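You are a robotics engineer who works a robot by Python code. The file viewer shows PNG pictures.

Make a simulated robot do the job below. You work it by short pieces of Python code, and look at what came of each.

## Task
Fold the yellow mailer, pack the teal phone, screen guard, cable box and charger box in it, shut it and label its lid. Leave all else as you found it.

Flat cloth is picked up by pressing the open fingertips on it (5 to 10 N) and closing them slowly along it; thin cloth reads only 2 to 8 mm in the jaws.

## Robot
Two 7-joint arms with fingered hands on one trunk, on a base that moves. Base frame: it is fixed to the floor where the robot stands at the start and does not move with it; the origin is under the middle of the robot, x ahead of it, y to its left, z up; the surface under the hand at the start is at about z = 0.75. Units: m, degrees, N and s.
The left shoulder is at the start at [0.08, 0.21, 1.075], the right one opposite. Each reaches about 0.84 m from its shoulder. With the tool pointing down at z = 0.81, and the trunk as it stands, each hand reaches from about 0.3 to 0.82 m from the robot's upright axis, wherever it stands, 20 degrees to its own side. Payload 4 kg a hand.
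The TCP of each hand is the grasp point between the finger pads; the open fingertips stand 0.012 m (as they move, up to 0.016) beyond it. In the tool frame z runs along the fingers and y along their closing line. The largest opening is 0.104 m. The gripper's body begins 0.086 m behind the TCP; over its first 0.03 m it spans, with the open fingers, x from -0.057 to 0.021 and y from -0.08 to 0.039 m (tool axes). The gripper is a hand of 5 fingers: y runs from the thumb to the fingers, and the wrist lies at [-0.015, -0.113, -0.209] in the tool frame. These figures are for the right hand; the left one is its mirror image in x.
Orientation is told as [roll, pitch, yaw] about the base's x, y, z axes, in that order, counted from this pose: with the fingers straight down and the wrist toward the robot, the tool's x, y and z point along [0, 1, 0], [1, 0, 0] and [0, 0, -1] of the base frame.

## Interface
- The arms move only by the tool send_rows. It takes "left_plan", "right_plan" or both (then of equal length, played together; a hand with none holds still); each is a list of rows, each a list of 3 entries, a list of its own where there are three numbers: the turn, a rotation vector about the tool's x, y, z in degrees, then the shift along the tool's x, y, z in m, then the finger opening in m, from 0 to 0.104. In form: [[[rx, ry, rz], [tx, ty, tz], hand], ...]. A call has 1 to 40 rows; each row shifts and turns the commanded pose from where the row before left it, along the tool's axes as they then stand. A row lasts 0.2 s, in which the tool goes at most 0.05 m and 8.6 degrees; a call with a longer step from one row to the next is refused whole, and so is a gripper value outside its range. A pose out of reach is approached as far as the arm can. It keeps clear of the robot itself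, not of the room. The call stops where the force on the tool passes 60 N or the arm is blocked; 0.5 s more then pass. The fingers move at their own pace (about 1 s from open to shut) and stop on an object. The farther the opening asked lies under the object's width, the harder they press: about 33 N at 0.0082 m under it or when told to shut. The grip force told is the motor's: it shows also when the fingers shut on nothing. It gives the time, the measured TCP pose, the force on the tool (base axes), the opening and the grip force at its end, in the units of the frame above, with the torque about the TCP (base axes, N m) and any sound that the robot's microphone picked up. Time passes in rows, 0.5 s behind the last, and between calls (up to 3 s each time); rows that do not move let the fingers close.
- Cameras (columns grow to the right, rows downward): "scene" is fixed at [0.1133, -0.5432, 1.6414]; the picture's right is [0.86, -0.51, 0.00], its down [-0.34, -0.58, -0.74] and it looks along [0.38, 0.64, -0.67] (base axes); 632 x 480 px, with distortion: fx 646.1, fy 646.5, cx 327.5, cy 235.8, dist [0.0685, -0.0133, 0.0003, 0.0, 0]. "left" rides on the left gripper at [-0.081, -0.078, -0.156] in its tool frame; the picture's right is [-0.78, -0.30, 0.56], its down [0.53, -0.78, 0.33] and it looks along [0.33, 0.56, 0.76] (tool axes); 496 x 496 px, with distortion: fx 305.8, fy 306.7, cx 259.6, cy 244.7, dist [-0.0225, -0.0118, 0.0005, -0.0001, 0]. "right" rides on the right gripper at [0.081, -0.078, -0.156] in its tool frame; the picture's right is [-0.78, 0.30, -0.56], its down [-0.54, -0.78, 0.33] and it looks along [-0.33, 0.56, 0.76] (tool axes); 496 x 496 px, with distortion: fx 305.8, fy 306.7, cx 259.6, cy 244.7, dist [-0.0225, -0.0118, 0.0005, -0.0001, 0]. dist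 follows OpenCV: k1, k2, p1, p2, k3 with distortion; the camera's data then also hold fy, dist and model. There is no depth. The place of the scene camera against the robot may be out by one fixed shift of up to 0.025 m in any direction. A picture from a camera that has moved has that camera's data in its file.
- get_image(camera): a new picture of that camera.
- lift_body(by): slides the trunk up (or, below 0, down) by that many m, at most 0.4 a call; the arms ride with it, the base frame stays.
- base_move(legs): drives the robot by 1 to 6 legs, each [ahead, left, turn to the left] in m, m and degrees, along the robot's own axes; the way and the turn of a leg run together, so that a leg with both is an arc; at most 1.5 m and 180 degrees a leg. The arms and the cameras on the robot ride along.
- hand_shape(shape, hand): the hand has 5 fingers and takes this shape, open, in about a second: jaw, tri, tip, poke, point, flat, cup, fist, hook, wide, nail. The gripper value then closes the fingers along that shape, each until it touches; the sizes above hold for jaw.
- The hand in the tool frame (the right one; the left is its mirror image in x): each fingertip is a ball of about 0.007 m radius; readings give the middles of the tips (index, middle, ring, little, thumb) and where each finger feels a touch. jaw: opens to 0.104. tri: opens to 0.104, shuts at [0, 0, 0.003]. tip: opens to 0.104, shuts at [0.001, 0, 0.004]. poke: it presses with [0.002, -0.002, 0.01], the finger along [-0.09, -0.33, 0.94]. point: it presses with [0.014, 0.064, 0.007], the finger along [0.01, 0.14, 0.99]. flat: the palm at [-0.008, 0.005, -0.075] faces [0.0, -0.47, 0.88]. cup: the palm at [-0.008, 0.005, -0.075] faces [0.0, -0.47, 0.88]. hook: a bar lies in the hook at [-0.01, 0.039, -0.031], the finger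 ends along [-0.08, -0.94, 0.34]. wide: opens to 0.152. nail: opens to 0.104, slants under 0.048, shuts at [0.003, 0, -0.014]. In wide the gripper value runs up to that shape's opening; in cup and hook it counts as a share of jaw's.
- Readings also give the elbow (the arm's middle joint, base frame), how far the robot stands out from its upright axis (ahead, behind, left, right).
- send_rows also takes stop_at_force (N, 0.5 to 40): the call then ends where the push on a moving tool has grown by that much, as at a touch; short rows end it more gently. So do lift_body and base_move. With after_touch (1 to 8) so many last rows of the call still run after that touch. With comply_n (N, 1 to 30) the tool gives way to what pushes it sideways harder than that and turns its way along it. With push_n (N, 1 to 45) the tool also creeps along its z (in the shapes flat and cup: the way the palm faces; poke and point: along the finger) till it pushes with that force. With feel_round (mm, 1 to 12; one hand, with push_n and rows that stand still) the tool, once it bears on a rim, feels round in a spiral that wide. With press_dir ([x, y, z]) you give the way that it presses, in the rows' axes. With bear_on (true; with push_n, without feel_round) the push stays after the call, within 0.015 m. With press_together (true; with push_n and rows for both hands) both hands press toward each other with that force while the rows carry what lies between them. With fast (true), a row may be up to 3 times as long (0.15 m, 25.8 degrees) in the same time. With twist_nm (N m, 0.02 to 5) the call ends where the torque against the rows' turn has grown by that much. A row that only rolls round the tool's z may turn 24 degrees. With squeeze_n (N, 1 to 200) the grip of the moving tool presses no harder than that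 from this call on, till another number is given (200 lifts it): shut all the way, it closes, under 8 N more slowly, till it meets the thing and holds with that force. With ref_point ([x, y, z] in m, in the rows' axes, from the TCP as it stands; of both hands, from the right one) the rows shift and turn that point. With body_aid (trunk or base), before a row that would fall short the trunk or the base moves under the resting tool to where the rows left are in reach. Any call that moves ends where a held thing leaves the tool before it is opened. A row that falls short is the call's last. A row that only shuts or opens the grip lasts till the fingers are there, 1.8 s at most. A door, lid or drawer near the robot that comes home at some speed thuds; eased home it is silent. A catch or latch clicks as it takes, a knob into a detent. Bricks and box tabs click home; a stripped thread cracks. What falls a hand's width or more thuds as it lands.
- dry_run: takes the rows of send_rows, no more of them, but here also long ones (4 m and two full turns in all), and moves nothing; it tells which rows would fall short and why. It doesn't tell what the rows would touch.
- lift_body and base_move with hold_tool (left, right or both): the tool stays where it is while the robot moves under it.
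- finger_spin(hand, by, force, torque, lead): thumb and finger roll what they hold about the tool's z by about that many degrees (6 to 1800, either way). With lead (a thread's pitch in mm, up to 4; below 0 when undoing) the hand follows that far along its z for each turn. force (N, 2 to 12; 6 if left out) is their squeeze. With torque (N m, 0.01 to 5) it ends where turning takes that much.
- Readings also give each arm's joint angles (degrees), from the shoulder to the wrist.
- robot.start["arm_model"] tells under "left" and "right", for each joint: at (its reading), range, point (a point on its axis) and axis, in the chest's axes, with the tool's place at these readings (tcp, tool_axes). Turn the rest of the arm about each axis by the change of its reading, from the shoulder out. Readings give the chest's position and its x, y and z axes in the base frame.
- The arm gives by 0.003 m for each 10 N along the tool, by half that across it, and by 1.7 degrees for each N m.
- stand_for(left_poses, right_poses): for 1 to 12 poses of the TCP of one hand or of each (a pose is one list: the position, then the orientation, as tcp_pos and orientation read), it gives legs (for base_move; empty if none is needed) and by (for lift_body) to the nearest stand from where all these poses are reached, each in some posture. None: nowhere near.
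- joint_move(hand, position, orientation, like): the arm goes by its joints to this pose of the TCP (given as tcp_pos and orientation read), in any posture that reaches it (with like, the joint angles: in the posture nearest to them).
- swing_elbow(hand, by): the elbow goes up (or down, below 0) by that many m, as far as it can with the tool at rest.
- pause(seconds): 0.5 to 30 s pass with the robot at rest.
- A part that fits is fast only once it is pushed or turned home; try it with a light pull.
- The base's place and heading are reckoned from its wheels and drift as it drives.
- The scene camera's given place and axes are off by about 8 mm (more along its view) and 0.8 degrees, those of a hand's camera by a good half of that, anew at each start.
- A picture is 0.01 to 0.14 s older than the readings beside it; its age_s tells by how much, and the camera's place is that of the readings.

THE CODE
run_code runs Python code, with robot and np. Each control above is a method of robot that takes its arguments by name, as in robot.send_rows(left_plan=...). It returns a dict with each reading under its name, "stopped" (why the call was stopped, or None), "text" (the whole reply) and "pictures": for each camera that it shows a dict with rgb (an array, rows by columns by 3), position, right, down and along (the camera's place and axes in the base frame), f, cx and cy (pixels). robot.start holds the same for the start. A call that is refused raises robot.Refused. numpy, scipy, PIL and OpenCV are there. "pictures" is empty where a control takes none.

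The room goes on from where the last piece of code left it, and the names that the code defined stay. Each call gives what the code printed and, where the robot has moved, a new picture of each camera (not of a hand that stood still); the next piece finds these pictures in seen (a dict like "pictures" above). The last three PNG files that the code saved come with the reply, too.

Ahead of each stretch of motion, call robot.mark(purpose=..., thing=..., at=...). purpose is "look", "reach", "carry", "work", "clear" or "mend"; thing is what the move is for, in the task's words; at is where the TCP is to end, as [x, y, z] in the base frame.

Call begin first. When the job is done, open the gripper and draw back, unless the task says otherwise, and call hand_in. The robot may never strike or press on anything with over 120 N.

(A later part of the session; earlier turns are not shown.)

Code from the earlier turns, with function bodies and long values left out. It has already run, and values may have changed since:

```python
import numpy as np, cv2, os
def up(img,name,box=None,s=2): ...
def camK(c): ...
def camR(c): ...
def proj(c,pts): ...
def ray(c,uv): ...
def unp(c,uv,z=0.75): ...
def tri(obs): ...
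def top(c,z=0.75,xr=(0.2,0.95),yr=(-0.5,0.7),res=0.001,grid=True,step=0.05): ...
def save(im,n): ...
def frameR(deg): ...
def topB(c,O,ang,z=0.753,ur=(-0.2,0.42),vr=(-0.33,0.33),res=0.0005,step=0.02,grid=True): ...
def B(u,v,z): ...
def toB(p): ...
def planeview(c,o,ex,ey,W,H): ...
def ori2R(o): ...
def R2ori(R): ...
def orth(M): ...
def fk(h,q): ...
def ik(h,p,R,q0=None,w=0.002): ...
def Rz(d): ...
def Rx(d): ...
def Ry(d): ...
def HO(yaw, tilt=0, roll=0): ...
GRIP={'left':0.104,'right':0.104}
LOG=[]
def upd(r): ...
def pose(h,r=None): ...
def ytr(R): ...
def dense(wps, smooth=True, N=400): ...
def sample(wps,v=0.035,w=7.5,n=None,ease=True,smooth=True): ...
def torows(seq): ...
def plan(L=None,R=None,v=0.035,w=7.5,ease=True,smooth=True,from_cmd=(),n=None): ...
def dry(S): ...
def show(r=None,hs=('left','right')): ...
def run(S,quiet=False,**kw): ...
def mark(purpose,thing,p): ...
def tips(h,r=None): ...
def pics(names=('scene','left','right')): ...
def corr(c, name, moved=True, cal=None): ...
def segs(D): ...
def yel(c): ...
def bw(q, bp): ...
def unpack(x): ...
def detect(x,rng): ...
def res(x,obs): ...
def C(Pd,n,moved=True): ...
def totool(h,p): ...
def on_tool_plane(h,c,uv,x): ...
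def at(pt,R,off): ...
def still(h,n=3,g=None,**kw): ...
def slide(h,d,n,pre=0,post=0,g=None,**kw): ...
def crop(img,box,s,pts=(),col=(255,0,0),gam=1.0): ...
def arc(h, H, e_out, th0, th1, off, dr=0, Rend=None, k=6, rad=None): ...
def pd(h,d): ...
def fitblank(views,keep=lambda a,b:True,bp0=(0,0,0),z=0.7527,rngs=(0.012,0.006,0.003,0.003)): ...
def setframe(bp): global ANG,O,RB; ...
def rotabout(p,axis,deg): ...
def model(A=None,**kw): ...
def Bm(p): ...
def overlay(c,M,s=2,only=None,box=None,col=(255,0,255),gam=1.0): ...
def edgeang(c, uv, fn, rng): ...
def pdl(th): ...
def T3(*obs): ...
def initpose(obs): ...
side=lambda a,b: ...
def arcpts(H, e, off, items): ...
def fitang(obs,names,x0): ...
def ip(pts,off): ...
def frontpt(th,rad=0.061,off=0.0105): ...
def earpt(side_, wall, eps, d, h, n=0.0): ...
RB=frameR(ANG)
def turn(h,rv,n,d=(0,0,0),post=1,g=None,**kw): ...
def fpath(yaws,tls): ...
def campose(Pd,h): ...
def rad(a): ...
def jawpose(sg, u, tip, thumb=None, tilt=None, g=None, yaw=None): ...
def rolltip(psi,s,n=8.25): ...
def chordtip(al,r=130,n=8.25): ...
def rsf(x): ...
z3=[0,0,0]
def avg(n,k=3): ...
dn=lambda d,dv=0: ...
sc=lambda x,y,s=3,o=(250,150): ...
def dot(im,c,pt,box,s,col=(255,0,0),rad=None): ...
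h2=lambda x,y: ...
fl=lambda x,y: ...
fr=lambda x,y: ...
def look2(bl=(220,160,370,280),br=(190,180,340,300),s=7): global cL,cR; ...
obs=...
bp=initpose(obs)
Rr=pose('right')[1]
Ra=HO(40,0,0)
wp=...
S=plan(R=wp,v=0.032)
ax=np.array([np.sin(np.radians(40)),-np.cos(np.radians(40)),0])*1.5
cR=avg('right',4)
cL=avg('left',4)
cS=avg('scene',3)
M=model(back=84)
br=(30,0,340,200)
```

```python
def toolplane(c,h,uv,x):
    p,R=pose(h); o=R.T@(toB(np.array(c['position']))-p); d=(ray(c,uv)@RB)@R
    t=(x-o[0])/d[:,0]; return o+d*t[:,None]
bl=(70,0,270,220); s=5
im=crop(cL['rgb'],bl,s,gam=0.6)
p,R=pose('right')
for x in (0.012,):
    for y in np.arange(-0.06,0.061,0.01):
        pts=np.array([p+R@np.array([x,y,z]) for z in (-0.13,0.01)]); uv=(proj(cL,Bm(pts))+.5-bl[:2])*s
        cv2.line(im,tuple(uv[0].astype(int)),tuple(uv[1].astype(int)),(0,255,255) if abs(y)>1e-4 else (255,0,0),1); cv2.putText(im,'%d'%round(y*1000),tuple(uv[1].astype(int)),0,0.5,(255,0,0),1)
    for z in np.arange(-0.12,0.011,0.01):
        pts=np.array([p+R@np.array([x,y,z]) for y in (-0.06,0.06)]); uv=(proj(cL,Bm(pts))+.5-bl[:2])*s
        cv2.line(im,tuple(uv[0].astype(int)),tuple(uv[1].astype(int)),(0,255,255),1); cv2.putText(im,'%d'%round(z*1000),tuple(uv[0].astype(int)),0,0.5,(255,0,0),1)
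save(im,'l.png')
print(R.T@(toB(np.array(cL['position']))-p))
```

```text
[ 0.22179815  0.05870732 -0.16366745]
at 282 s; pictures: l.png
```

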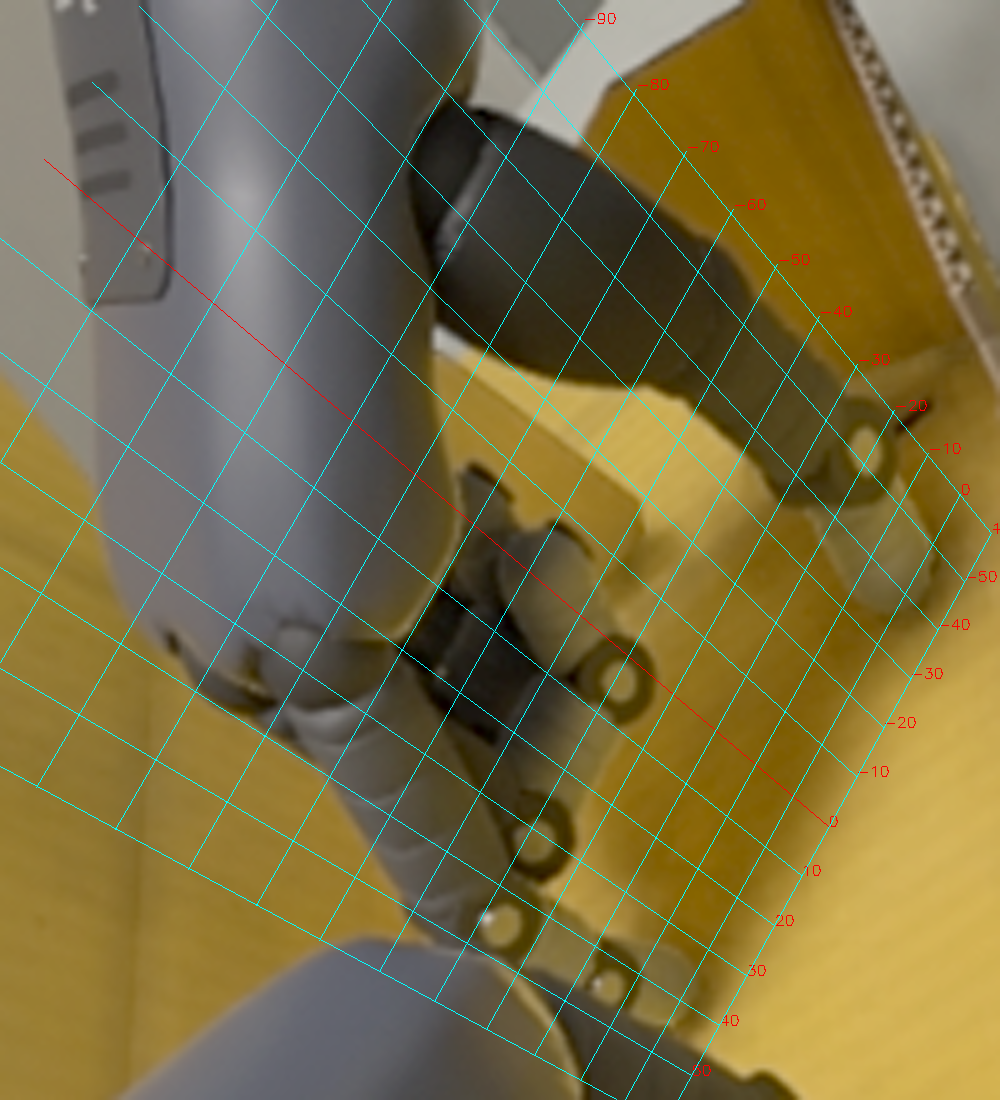

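```python
Rt=HO(-90,8,33)
pL,RL=pose('left')
wp=[(np.array([0,112.3,777])/1000,HO(-86,2,10)),(np.array([20,112.5,786])/1000,Rt)]
GRIP['left']=0.026
S=plan(L=wp,v=0.012,w=5); dry(S)
for p_,R_,g_ in S['left']: print(np.round(p_*1000,1),ytr(R_))
```

```text
8 rows; every row is in reach
left fingertips at the last pose, as now bent (base frame): [[0.487, 0.184, 0.781], [0.5, 0.183, 0.792], [0.512, 0.183, 0.803], [0.519, 0.187, 0.82], [0.494, 0.222, 0.78]]
[ -8.4 108.6 772.2] [-83.4  -1.9   0. ]
[ -6.6 109.7 773.3] [-83.9  -1.    2.2]
[ -2.8 111.7 775.5] [-85.1   0.8   6.7]
[  1.1 112.3 777.6] [-86.2   2.4  11.3]
[  5.1 112.4 779.6] [-86.8   3.8  16.1]
[  9.2 112.5 781.5] [-87.6   5.1  20.9]
[ 13.5 112.5 783.4] [-88.5   6.3  25.7]
[ 17.8 112.5 785.1] [-89.5   7.5  30.6]
[ 20.  112.5 786. ] [-90.   8.  33.]
at 282 s; pictures: scene
```

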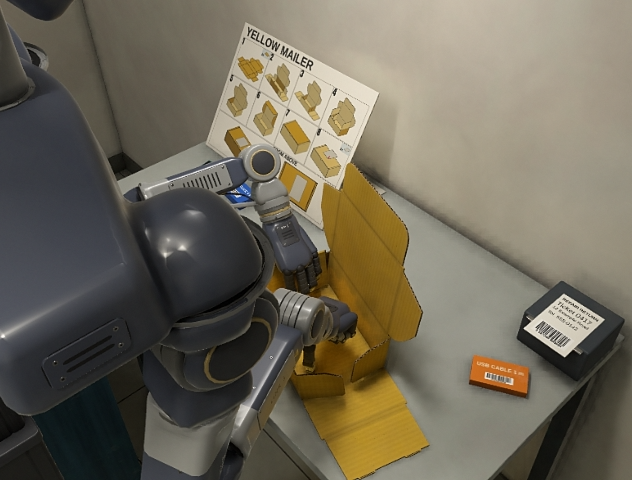

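```python
def setg(S,h,gs):
    S[h]=[(p_,R_,gs(i)) for i,(p_,R_,g_) in enumerate(S[h])]; return S
setg(S,'left',lambda i:0.026 if i<3 else 0.016)
mark('work','yellow mailer: left double wall',(0.02,0.1125,0.786))
run(S); show(hs=('right',)); print(np.round(tips('left')*1000,1))
def lookw(br=(30,0,340,200),bl=(130,130,420,400)):
    global cL,cR
    cR=avg('right',3); cL=avg('left',3); M=model(back=84)
    im=crop(cR['rgb'],br,4,gam=0.7)
    for su in (1,-1):
        for v_ in (108,112.8):
            for u_ in (24,53.5): dot(im,cR,np.array([su*u_,v_,752.5])/1000,br,4,col=(255,0,255))
    save(im,'r.png'); save(crop(cL['rgb'],bl,4,gam=0.7),'l.png')
lookw()
```

```text
t 283.6 stopped: None
left p [ 19.5 112.7 786.4] ytr [-90.2   7.9  33.1] F [-0.6 -0.9 -3.6] M [ 0.02  0.04 -0.07] g 0.015 3.2 q [  58    5  -52   88   58  -84 -125] elb [-0.36  0.13  0.92]
   >> left_touch: [[-0.0049, 0.0054, 0.0018], [0.0119, 0.0073, 0.0027], [0.0288, 0.0085, -0.001], [0.042, 0.0118, -0.0125], [-0.0012, -0.0041, 0.002]]
   >> right_still pressing with: 18
   >> right_touch: [-, -, -, -, [0.0019, -0.0475, 0.0099]]
   >> left joints allow a turn about the tool's z of: [210.0, -150.0]
t 283.6 stopped: None
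right p [ -3.  -36.4 762.6] ytr [40.   0.5  0.1] F [-1.4 -0.3 16.9] M [-0.52  0.65  0.01] g 0.0703 0.0 q [  1 -13 -27 105  -7 -55   2] elb [-0.31 -0.32  0.94]
   >> left_touch: [[-0.0049, 0.0054, 0.0018], [0.0119, 0.0073, 0.0027], [0.0288, 0.0085, -0.001], [0.042, 0.0118, -0.0125], [-0.0012, -0.0041, 0.002]]
   >> right_still pressing with: 18
   >> right_touch: [-, -, -, -, [0.0019, -0.0475, 0.0099]]
   >> left joints allow a turn about the tool's z of: [210.0, -150.0]
[[ 16.2 100.7 782.3]
 [ 30.6 100.7 791.8]
 [ 42.3  99.1 803.6]
 [ 47.4 101.1 820.7]
 [ 21.1 122.5 783.3]]
at 284 s; pictures: scene, left, r.png, l.png
```

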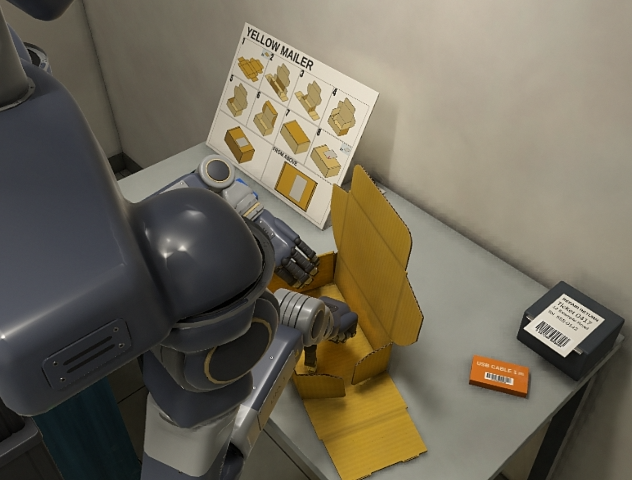

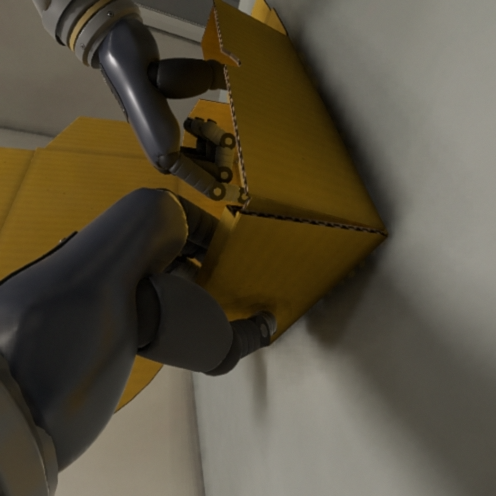

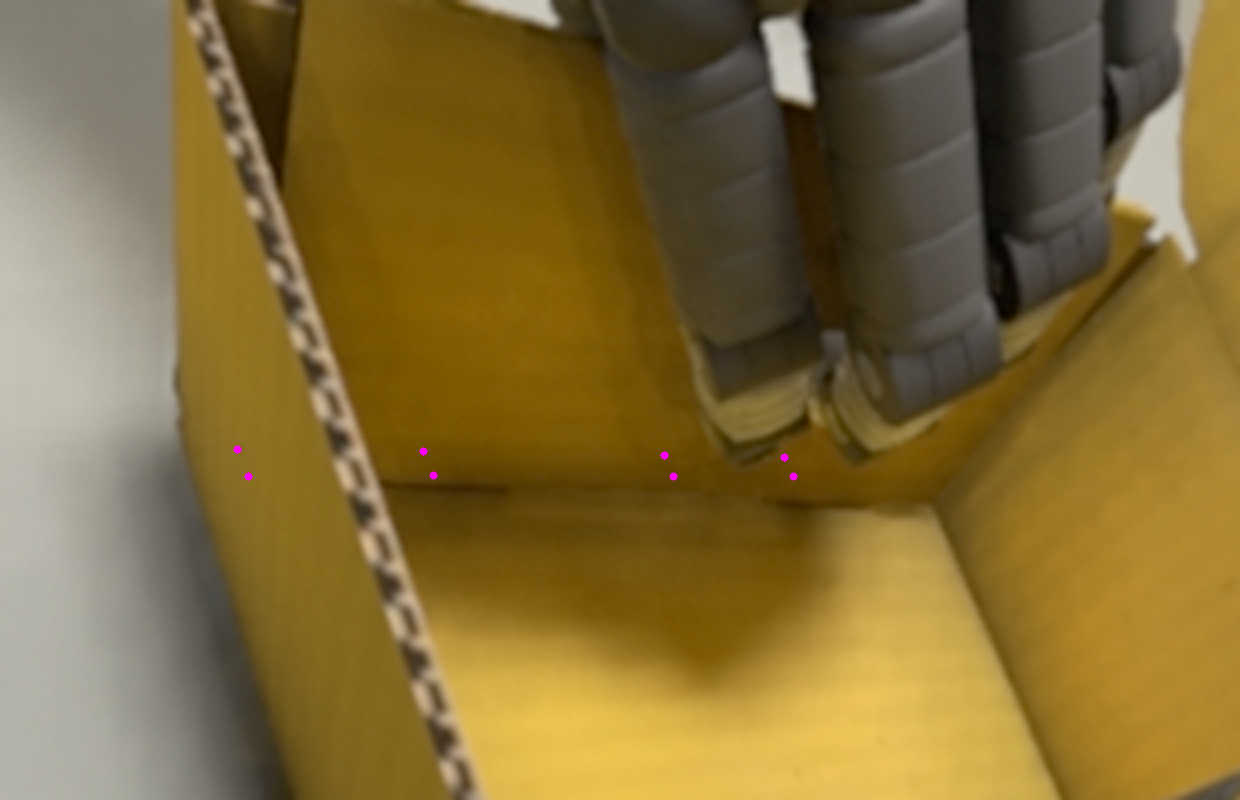

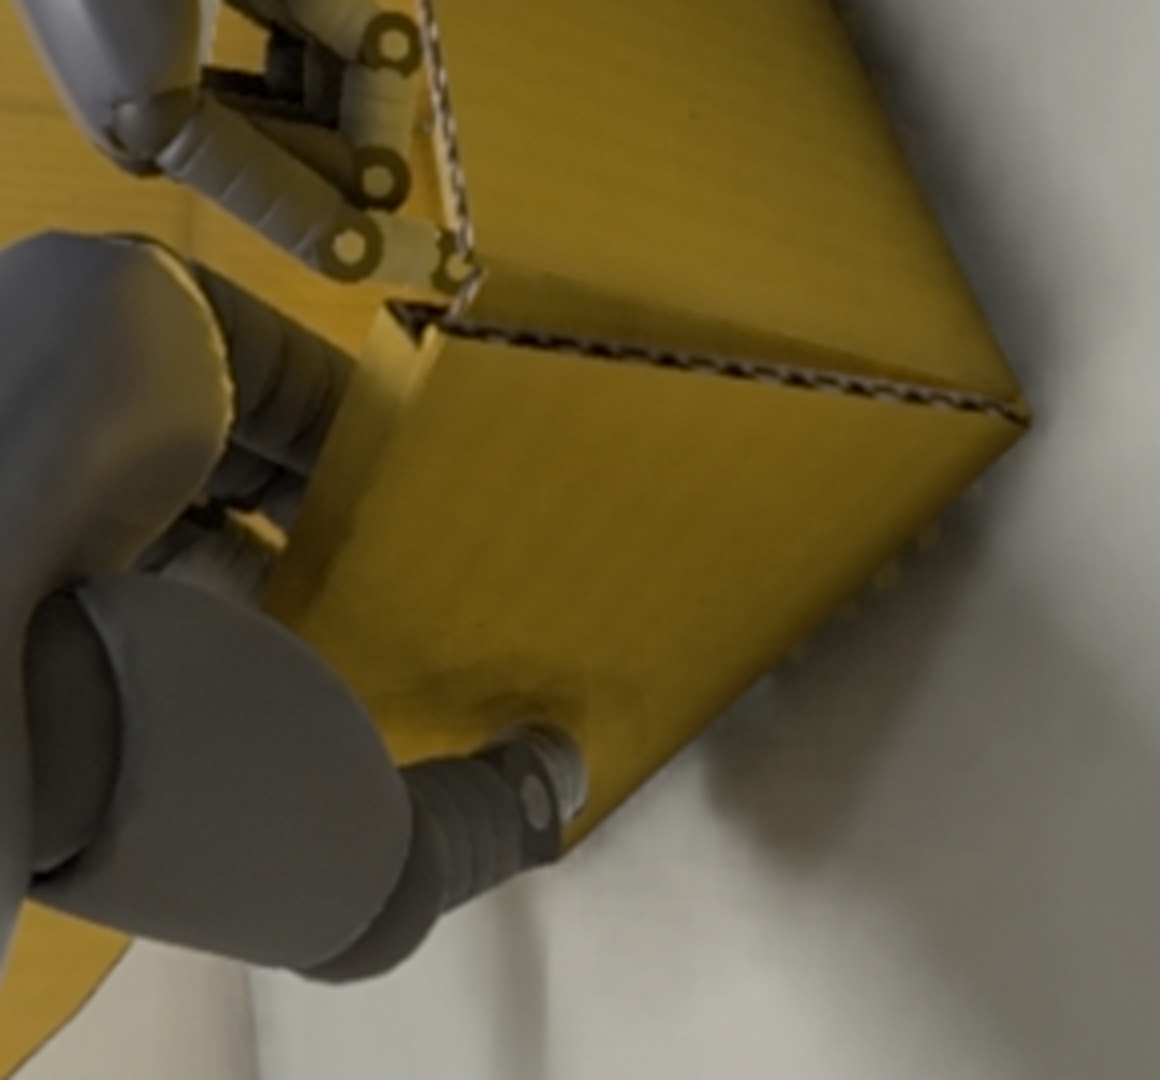

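```python
cR=avg('right',10)
def enh(img,box,s,lo=None,hi=None,ch=0):
    im=img[box[1]:box[3],box[0]:box[2]].astype(float)
    g=im[...,ch] if ch is not None else im.mean(2)
    lo=np.percentile(g,0.5) if lo is None else lo; hi=np.percentile(g,99.5) if hi is None else hi
    g=np.clip((g-lo)/(hi-lo),0,1)*255
    return np.ascontiguousarray(np.repeat(cv2.resize(g.astype(np.uint8),None,fx=s,fy=s,interpolation=cv2.INTER_CUBIC)[...,None],3,2))
save(enh(cR['rgb'],(110,95,280,150),8,lo=40,hi=170),'r.png')
```

```text
at 284 s; pictures: r.png
```

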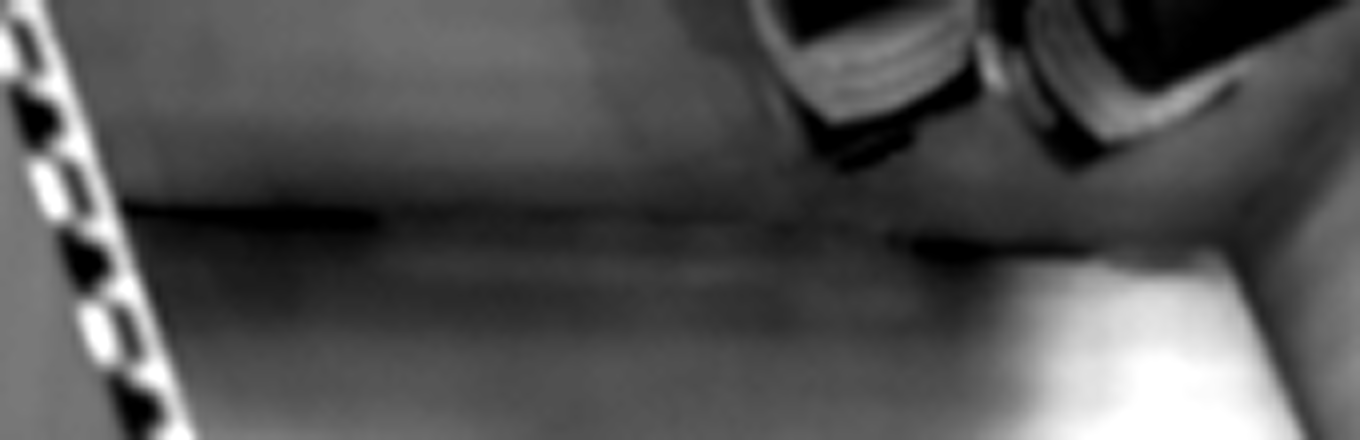

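```python
mark('work','yellow mailer: press the left tabs home',(0.02,0.1125,0.773))
r=still('left',7,push_n=35,press_dir=pd('left',(0,0,-1)))
print(r['text']); print(np.round(tips('left')*1000,1))
lookw()
```

```text
t 284.7 stopped: stopped in row 2 (left hand): the held thing left the tool; the commanded pose is now the measured one
left p [ 19.8 111.5 787.3] ytr [-89.9   7.9  33. ] F [-0.5 -1.3 -0.4] M [ 0.   -0.02 -0.06] g 0.0167 0.0 q [  58    5  -52   89   58  -84 -125] elb [-0.36  0.13  0.92]
   >> left_mean force: [-0.58, -2.21, 0.77]
   >> left_touch: [-, [0.0109, 0.0099, 0.0053], [0.0279, 0.0111, 0.0016], -, -]
   >> right_mean force: [0.65, 1.37, 16.74]
   >> right_still pressing with: 18
   >> right_touch: [-, -, -, -, [0.0025, -0.0487, 0.01]]
   >> left joints allow a turn about the tool's z of: [210.0, -150.0]
   >> stopped in row 2 (left hand): the held thing left the tool; the commanded pose is now the measured one
time: 284.7
left_tcp_pos: [0.4908, 0.2022, 0.7873]
left_orientation: [33.0, -7.9, -94.6]
left_ft_force: [-0.6, -1.3, -0.4]
left_mean force: [-0.58, -2.21, 0.77]
left_moment: [0.0, -0.02, -0.06]
left_grip_width: 0.0167
left_finger_force: 0.0
left_shape: jaw
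left_fingertips: [[-0.0061, 0.0165, 0.0041], [0.0117, 0.0162, 0.0044], [0.0281, 0.0176, 0.0002], [0.0427, 0.0177, -0.0127], [0.0002, -0.0154, 0.003]]
left_touch: [-, [0.0109, 0.0099, 0.0053], [0.0279, 0.0111, 0.0016], -, -]
left_joint angles: [58.2, 5.0, -51.5, 88.6, 57.9, -83.5, -124.8]
left_elbow: [0.1172, 0.2539, 0.9223]
right_tcp_pos: [0.4564, 0.057, 0.763]
right_orientation: [0.2, -0.6, 35.2]
right_ft_force: [1.2, 1.6, 16.5]
right_mean force: [0.65, 1.37, 16.74]
right_still pressing with: 18
right_moment: [-0.42, 0.66, -0.03]
right_grip_width: 0.0703
right_finger_force: 0.0
right_shape: nail
right_fingertips: [[-0.0004, 0.0428, 0.0032], [-0.0092, -0.0043, -0.0469], [-0.0243, -0.0068, -0.0548], [-0.0375, -0.008, -0.0612], [-0.002, -0.0433, 0.0014]]
right_touch: [-, -, -, -, [0.0025, -0.0487, 0.01]]
right_joint angles: [1.1, -12.9, -27.2, 104.6, -7.1, -55.4, 2.1]
right_elbow: [0.1297, -0.1987, 0.9357]
left joints allow a turn about the tool's z of: [210.0, -150.0]
trunk travel left (down, up): [-0.6, 0.24]
robot x, y, heading: [0.0897, 0.0132, 11.7]
stands out: [0.464, 0.27, 0.319, 0.28]
chest position: [0.0918, 0.0153, 1.2248]
chest axes: [[0.9788, 0.2049, -0.0003], [-0.2049, 0.9788, -0.0003], [0.0002, 0.0004, 1.0]]
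stopped in row 2 (left hand): the held thing left the tool; the commanded pose is now the measured one
[[ 17.   94.3 782.9]
 [ 32.   95.9 792.2]
 [ 43.5  96.2 804.7]
 [ 48.7  98.7 823.3]
 [ 21.6 126.5 782.8]]
at 285 s; pictures: scene, r.png, l.png
```

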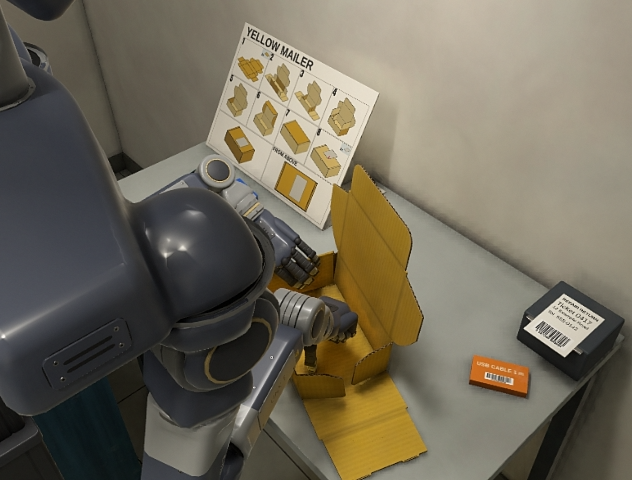

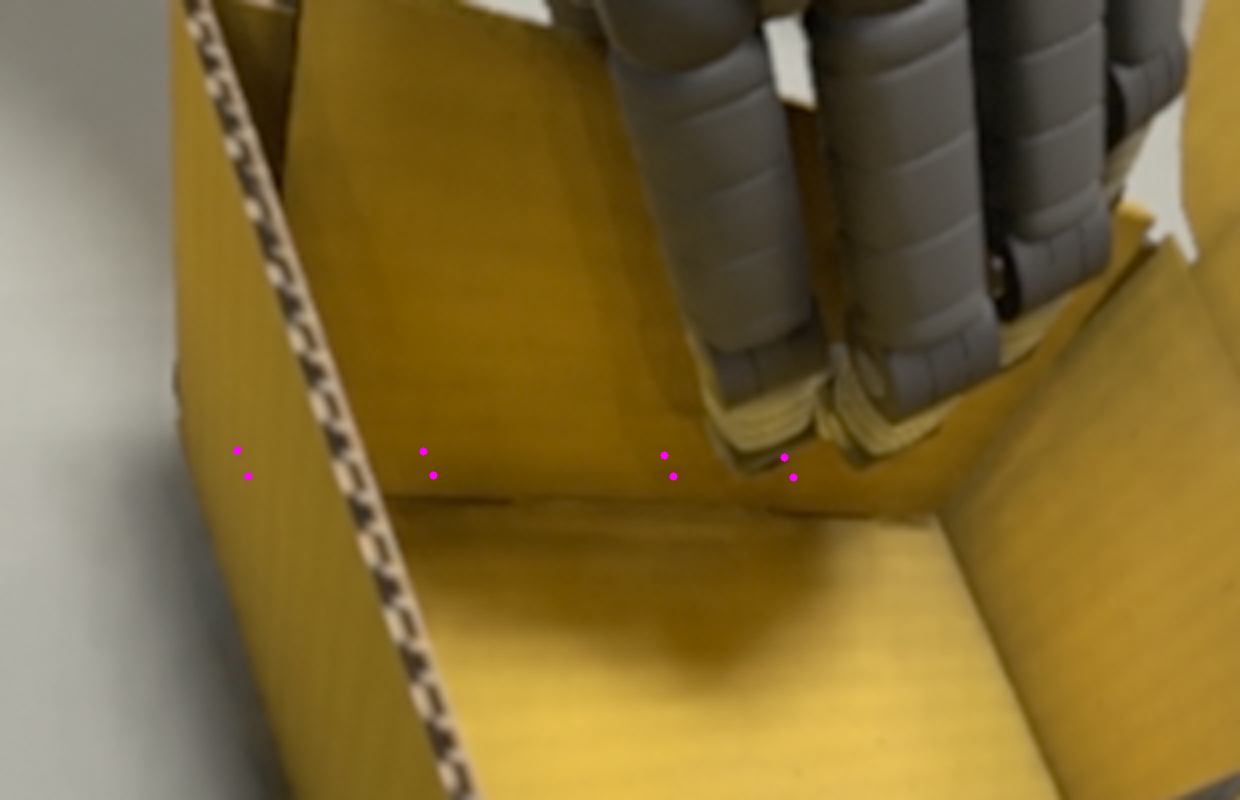

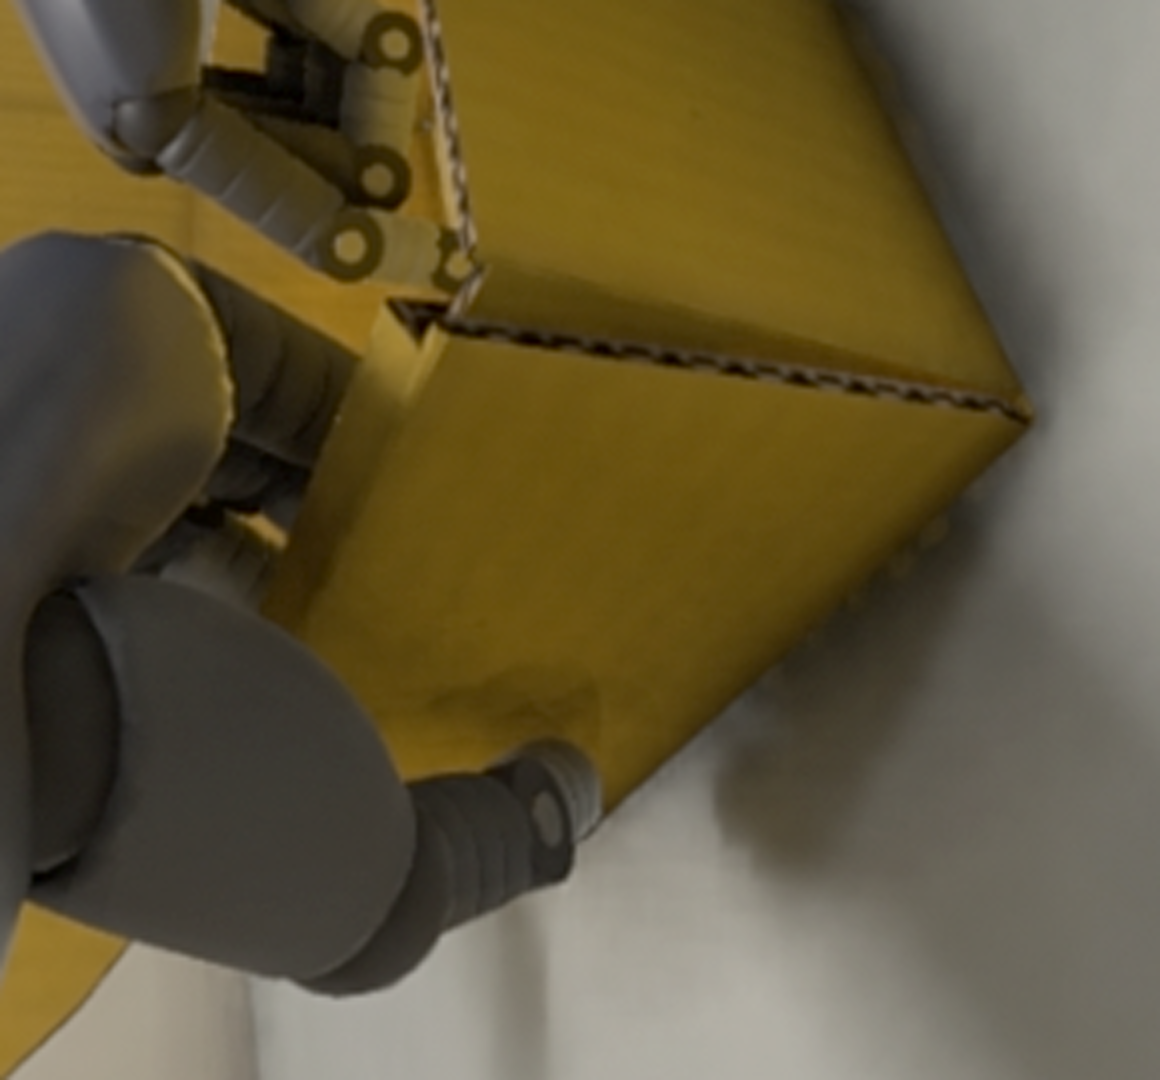

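```python
r=still('left',7,push_n=35,press_dir=pd('left',(0,0,-1)))
print(np.round(tips('left')*1000,1))
lookw()
```

```text
t 286.6 stopped: None
left p [ 18.1 109.4 765.5] ytr [-89.6   8.6  32.7] F [ 2.5 -1.9 35. ] M [-0.23  0.8   0.08] g 0.018 0.1 q [  58    5  -51   84   59  -81 -128] elb [-0.36  0.13  0.92]
   >> left_mean force: [0.31, -1.84, 14.49]
   >> left_touch: [[-0.0083, 0.0154, 0.012], -, [0.0272, 0.0088, -0.0001], -, -]
   >> right_mean force: [1.05, 1.15, 16.97]
   >> right_still pressing with: 18
   >> right_touch: [-, -, -, -, [0.0006, -0.047, 0.01]]
   >> left joints allow a turn about the tool's z of: [210.0, -160.0]
[[ 15.9  95.  761.9]
 [ 29.1  95.1 771.5]
 [ 41.1  97.1 782.2]
 [ 47.2  97.1 801.5]
 [ 19.8 124.3 760.8]]
at 287 s; pictures: scene, left, r.png, l.png
```

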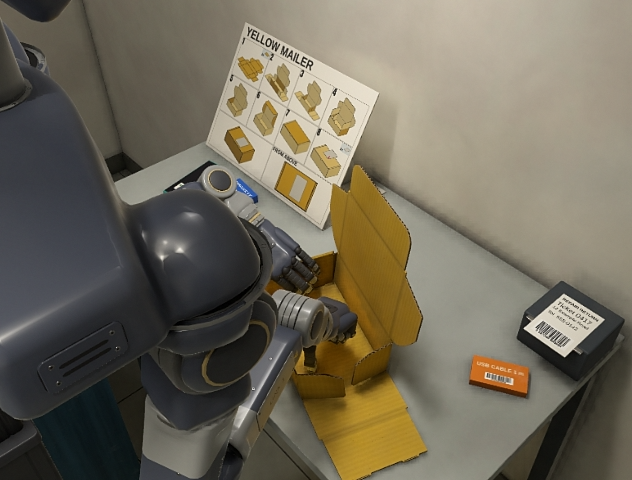

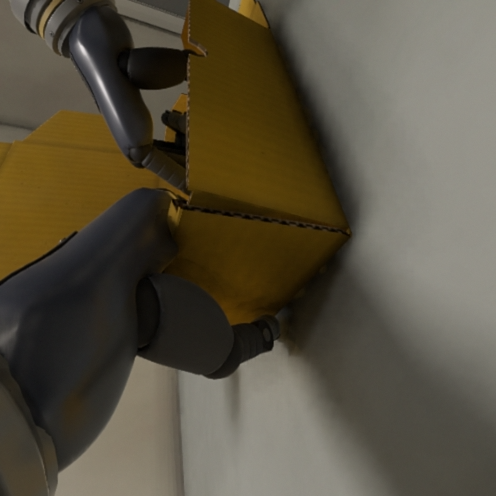

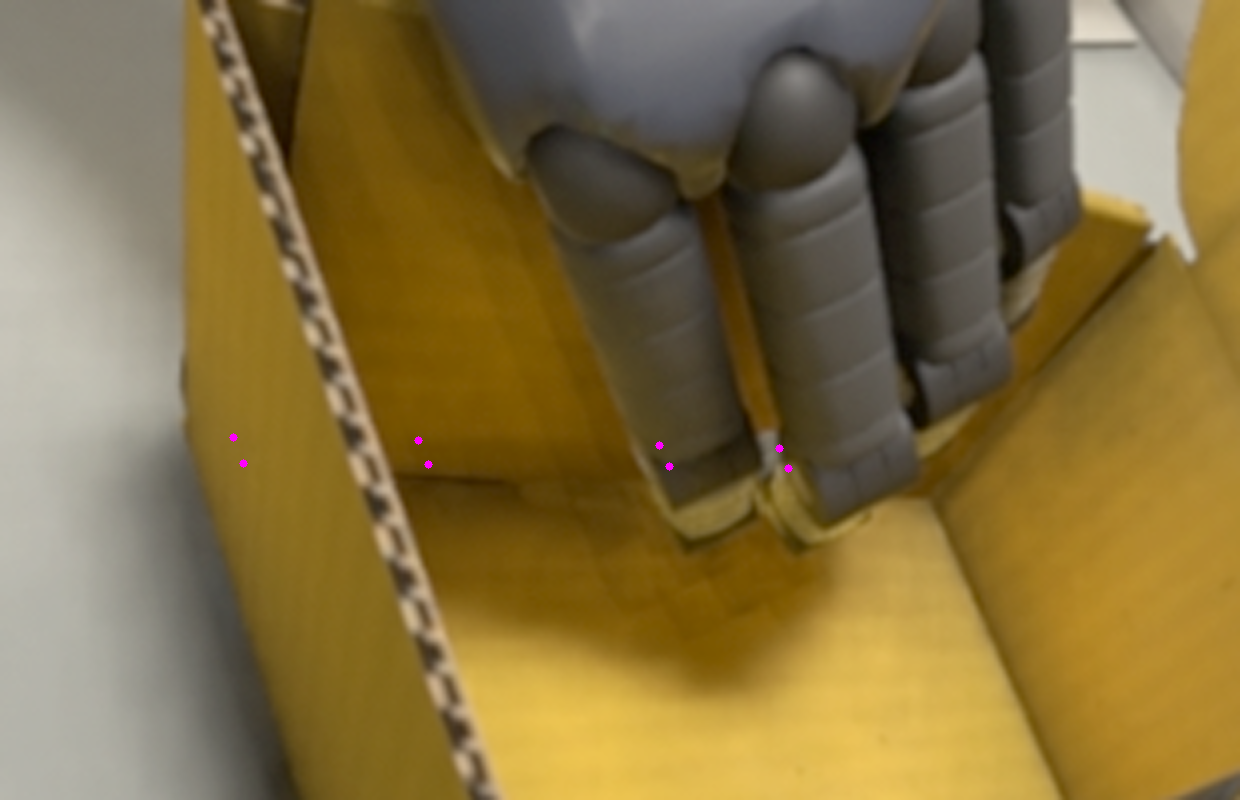

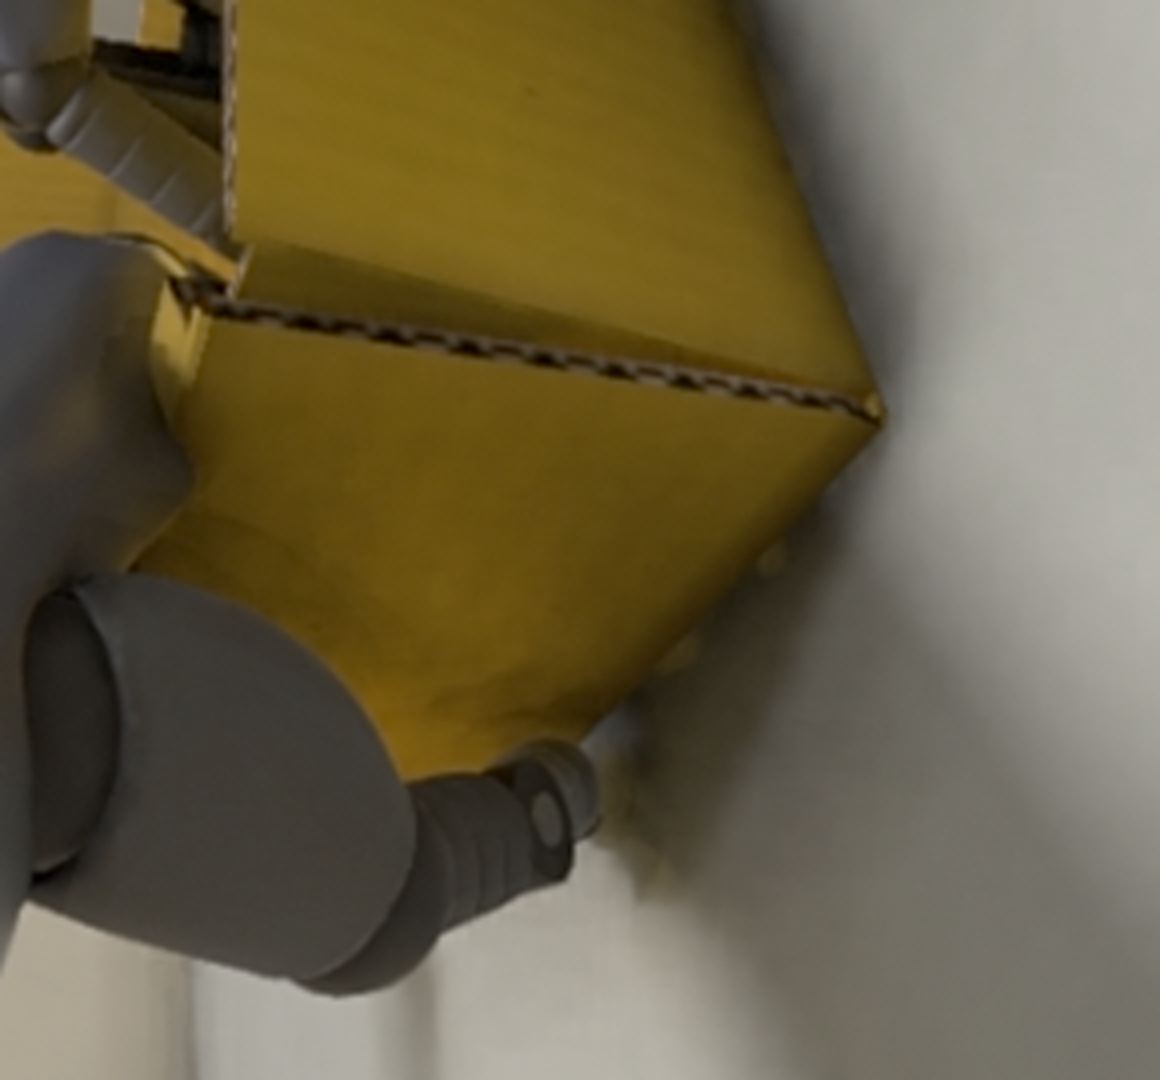

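```python
mark('work','yellow mailer: press the left tabs home',(0.025,0.110,0.770))
r=turn('left',(0,-7,0),3,post=3,push_n=38,press=(0,0,-1),ref_point=pd('left',(-0.048,0.002,0.060)))
print(np.round(tips('left')*1000,1))
lookw()
```

```text
t 288.0 stopped: None
left p [ 23.2 110.8 768.5] ytr [-90.    8.   37.1] F [-1.6 -2.5 36.7] M [0.17 2.2  0.12] g 0.0179 0.0 q [  59    3  -50   85   59  -80 -133] elb [-0.36  0.12  0.92]
   >> left_mean force: [-0.3, -2.22, 39.2]
   >> right_mean force: [0.88, -0.07, 17.88]
   >> right_still pressing with: 18
   >> right_touch: [-, -, -, -, [0.002, -0.0456, 0.0112]]
   >> left joints allow a turn about the tool's z of: [210.0, -170.0]
[[ 22.   94.7 764. ]
 [ 33.7  96.5 775.2]
 [ 45.2  97.7 786.9]
 [ 49.6  98.3 806.5]
 [ 25.2 125.4 764.3]]
at 288 s; pictures: scene, left, r.png, l.png
```

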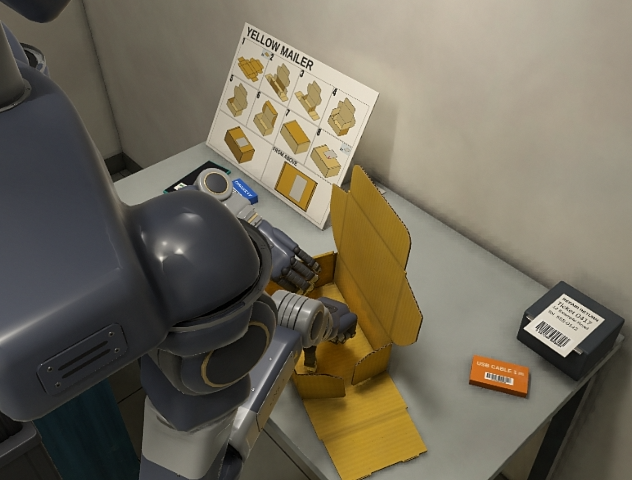

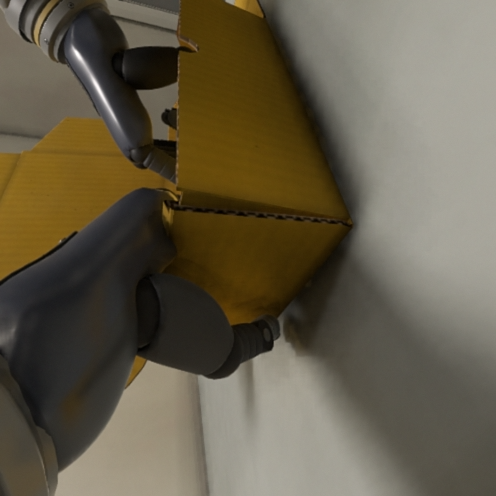

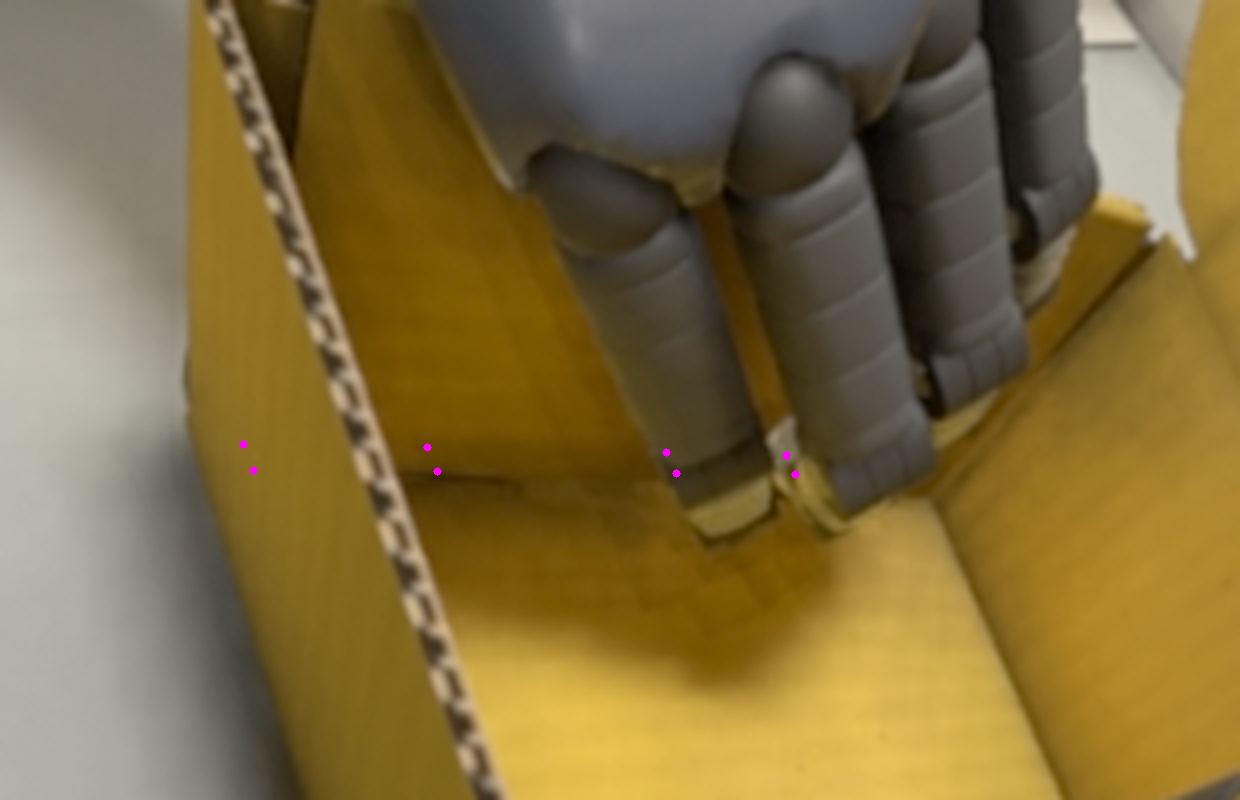

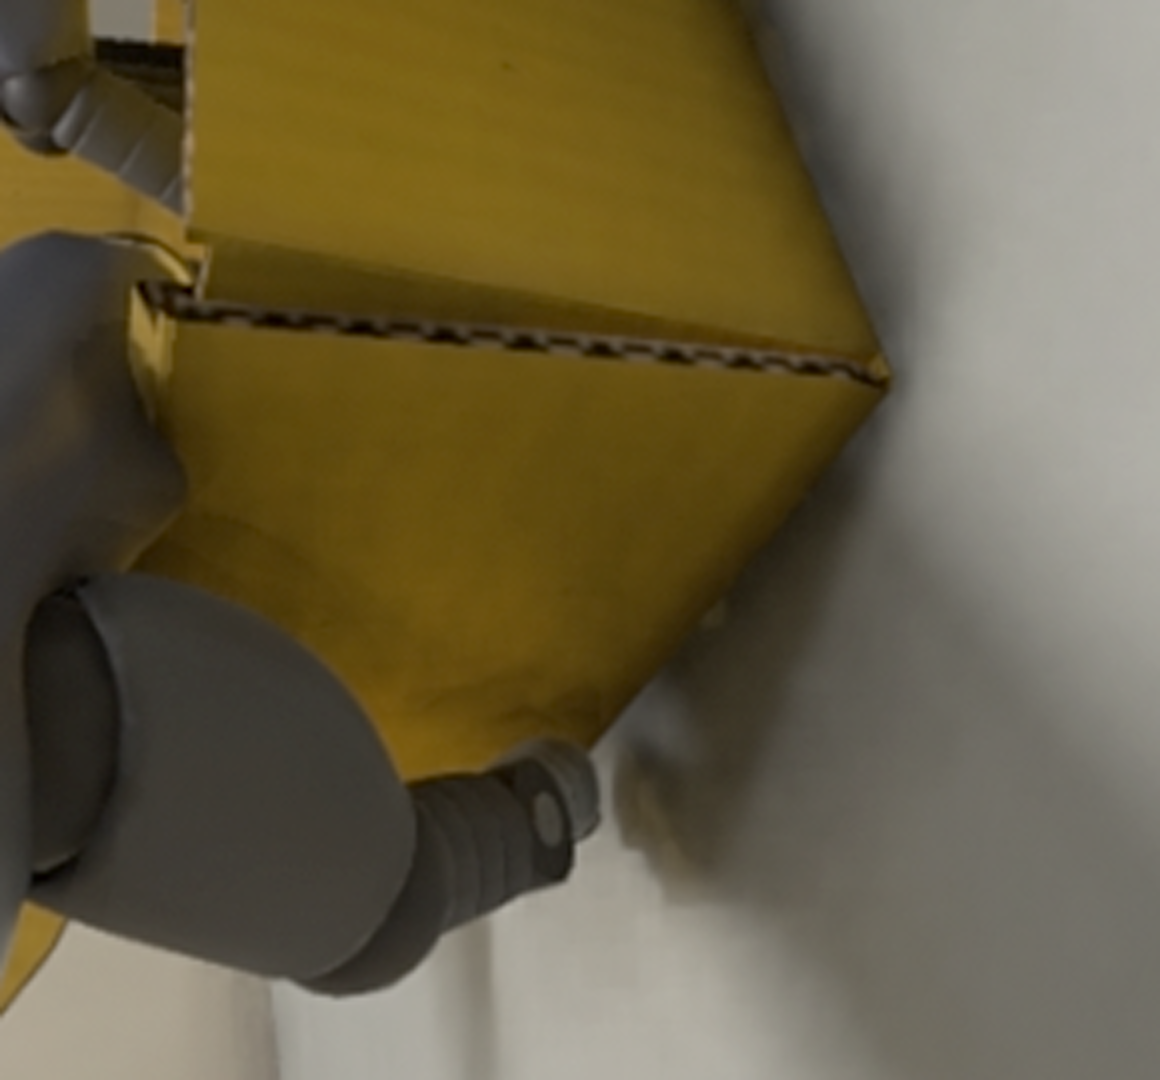

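```python
p,R=pose('left'); a=[float(x) for x in R.T@np.array([0,-2,0.])]
rows=[[a,z3,0.016]]*2+[[z3,z3,0.0]]*4
r=upd(robot.send_rows(left_plan=rows,push_n=38,press_dir=pd('left',(0,0,-1)),ref_point=pd('left',(-0.058,0.002,0.057)),squeeze_n=22)); LOG.append(r); GRIP['left']=0.0
show(r,('left',)); print(np.round(tips('left')*1000,1))
lookw()
```

```text
t 289.9 stopped: None
left p [ 26.2 111.2 772. ] ytr [-90.4   7.6  40.6] F [ 0.1 -3.5 38.1] M [0.43 2.48 0.14] g 0.0078 22.5 q [  59    1  -49   85   60  -79 -137] elb [-0.36  0.11  0.92]
   >> left_mean force: [-0.48, -3.83, 38.35]
   >> left_touch: [[-0.0073, 0.0042, 0.0041], [0.0114, 0.0073, 0.0039], [0.0267, 0.0087, 0.0003], [0.0425, 0.0095, -0.0126], [-0.0015, -0.006, 0.0029]]
   >> right_mean force: [0.69, 0.06, 17.51]
   >> right_still pressing with: 18
   >> right_touch: [-, -, -, -, [0.0022, -0.0461, 0.0108]]
   >> left joints allow a turn about the tool's z of: [210.0, -180.0]
[[ 23.3 101.4 765.3]
 [ 37.  100.2 777.5]
 [ 46.9  99.  791.9]
 [ 50.4 101.2 810.8]
 [ 27.7 121.6 768.8]]
at 290 s; pictures: scene, left, r.png, l.png
```

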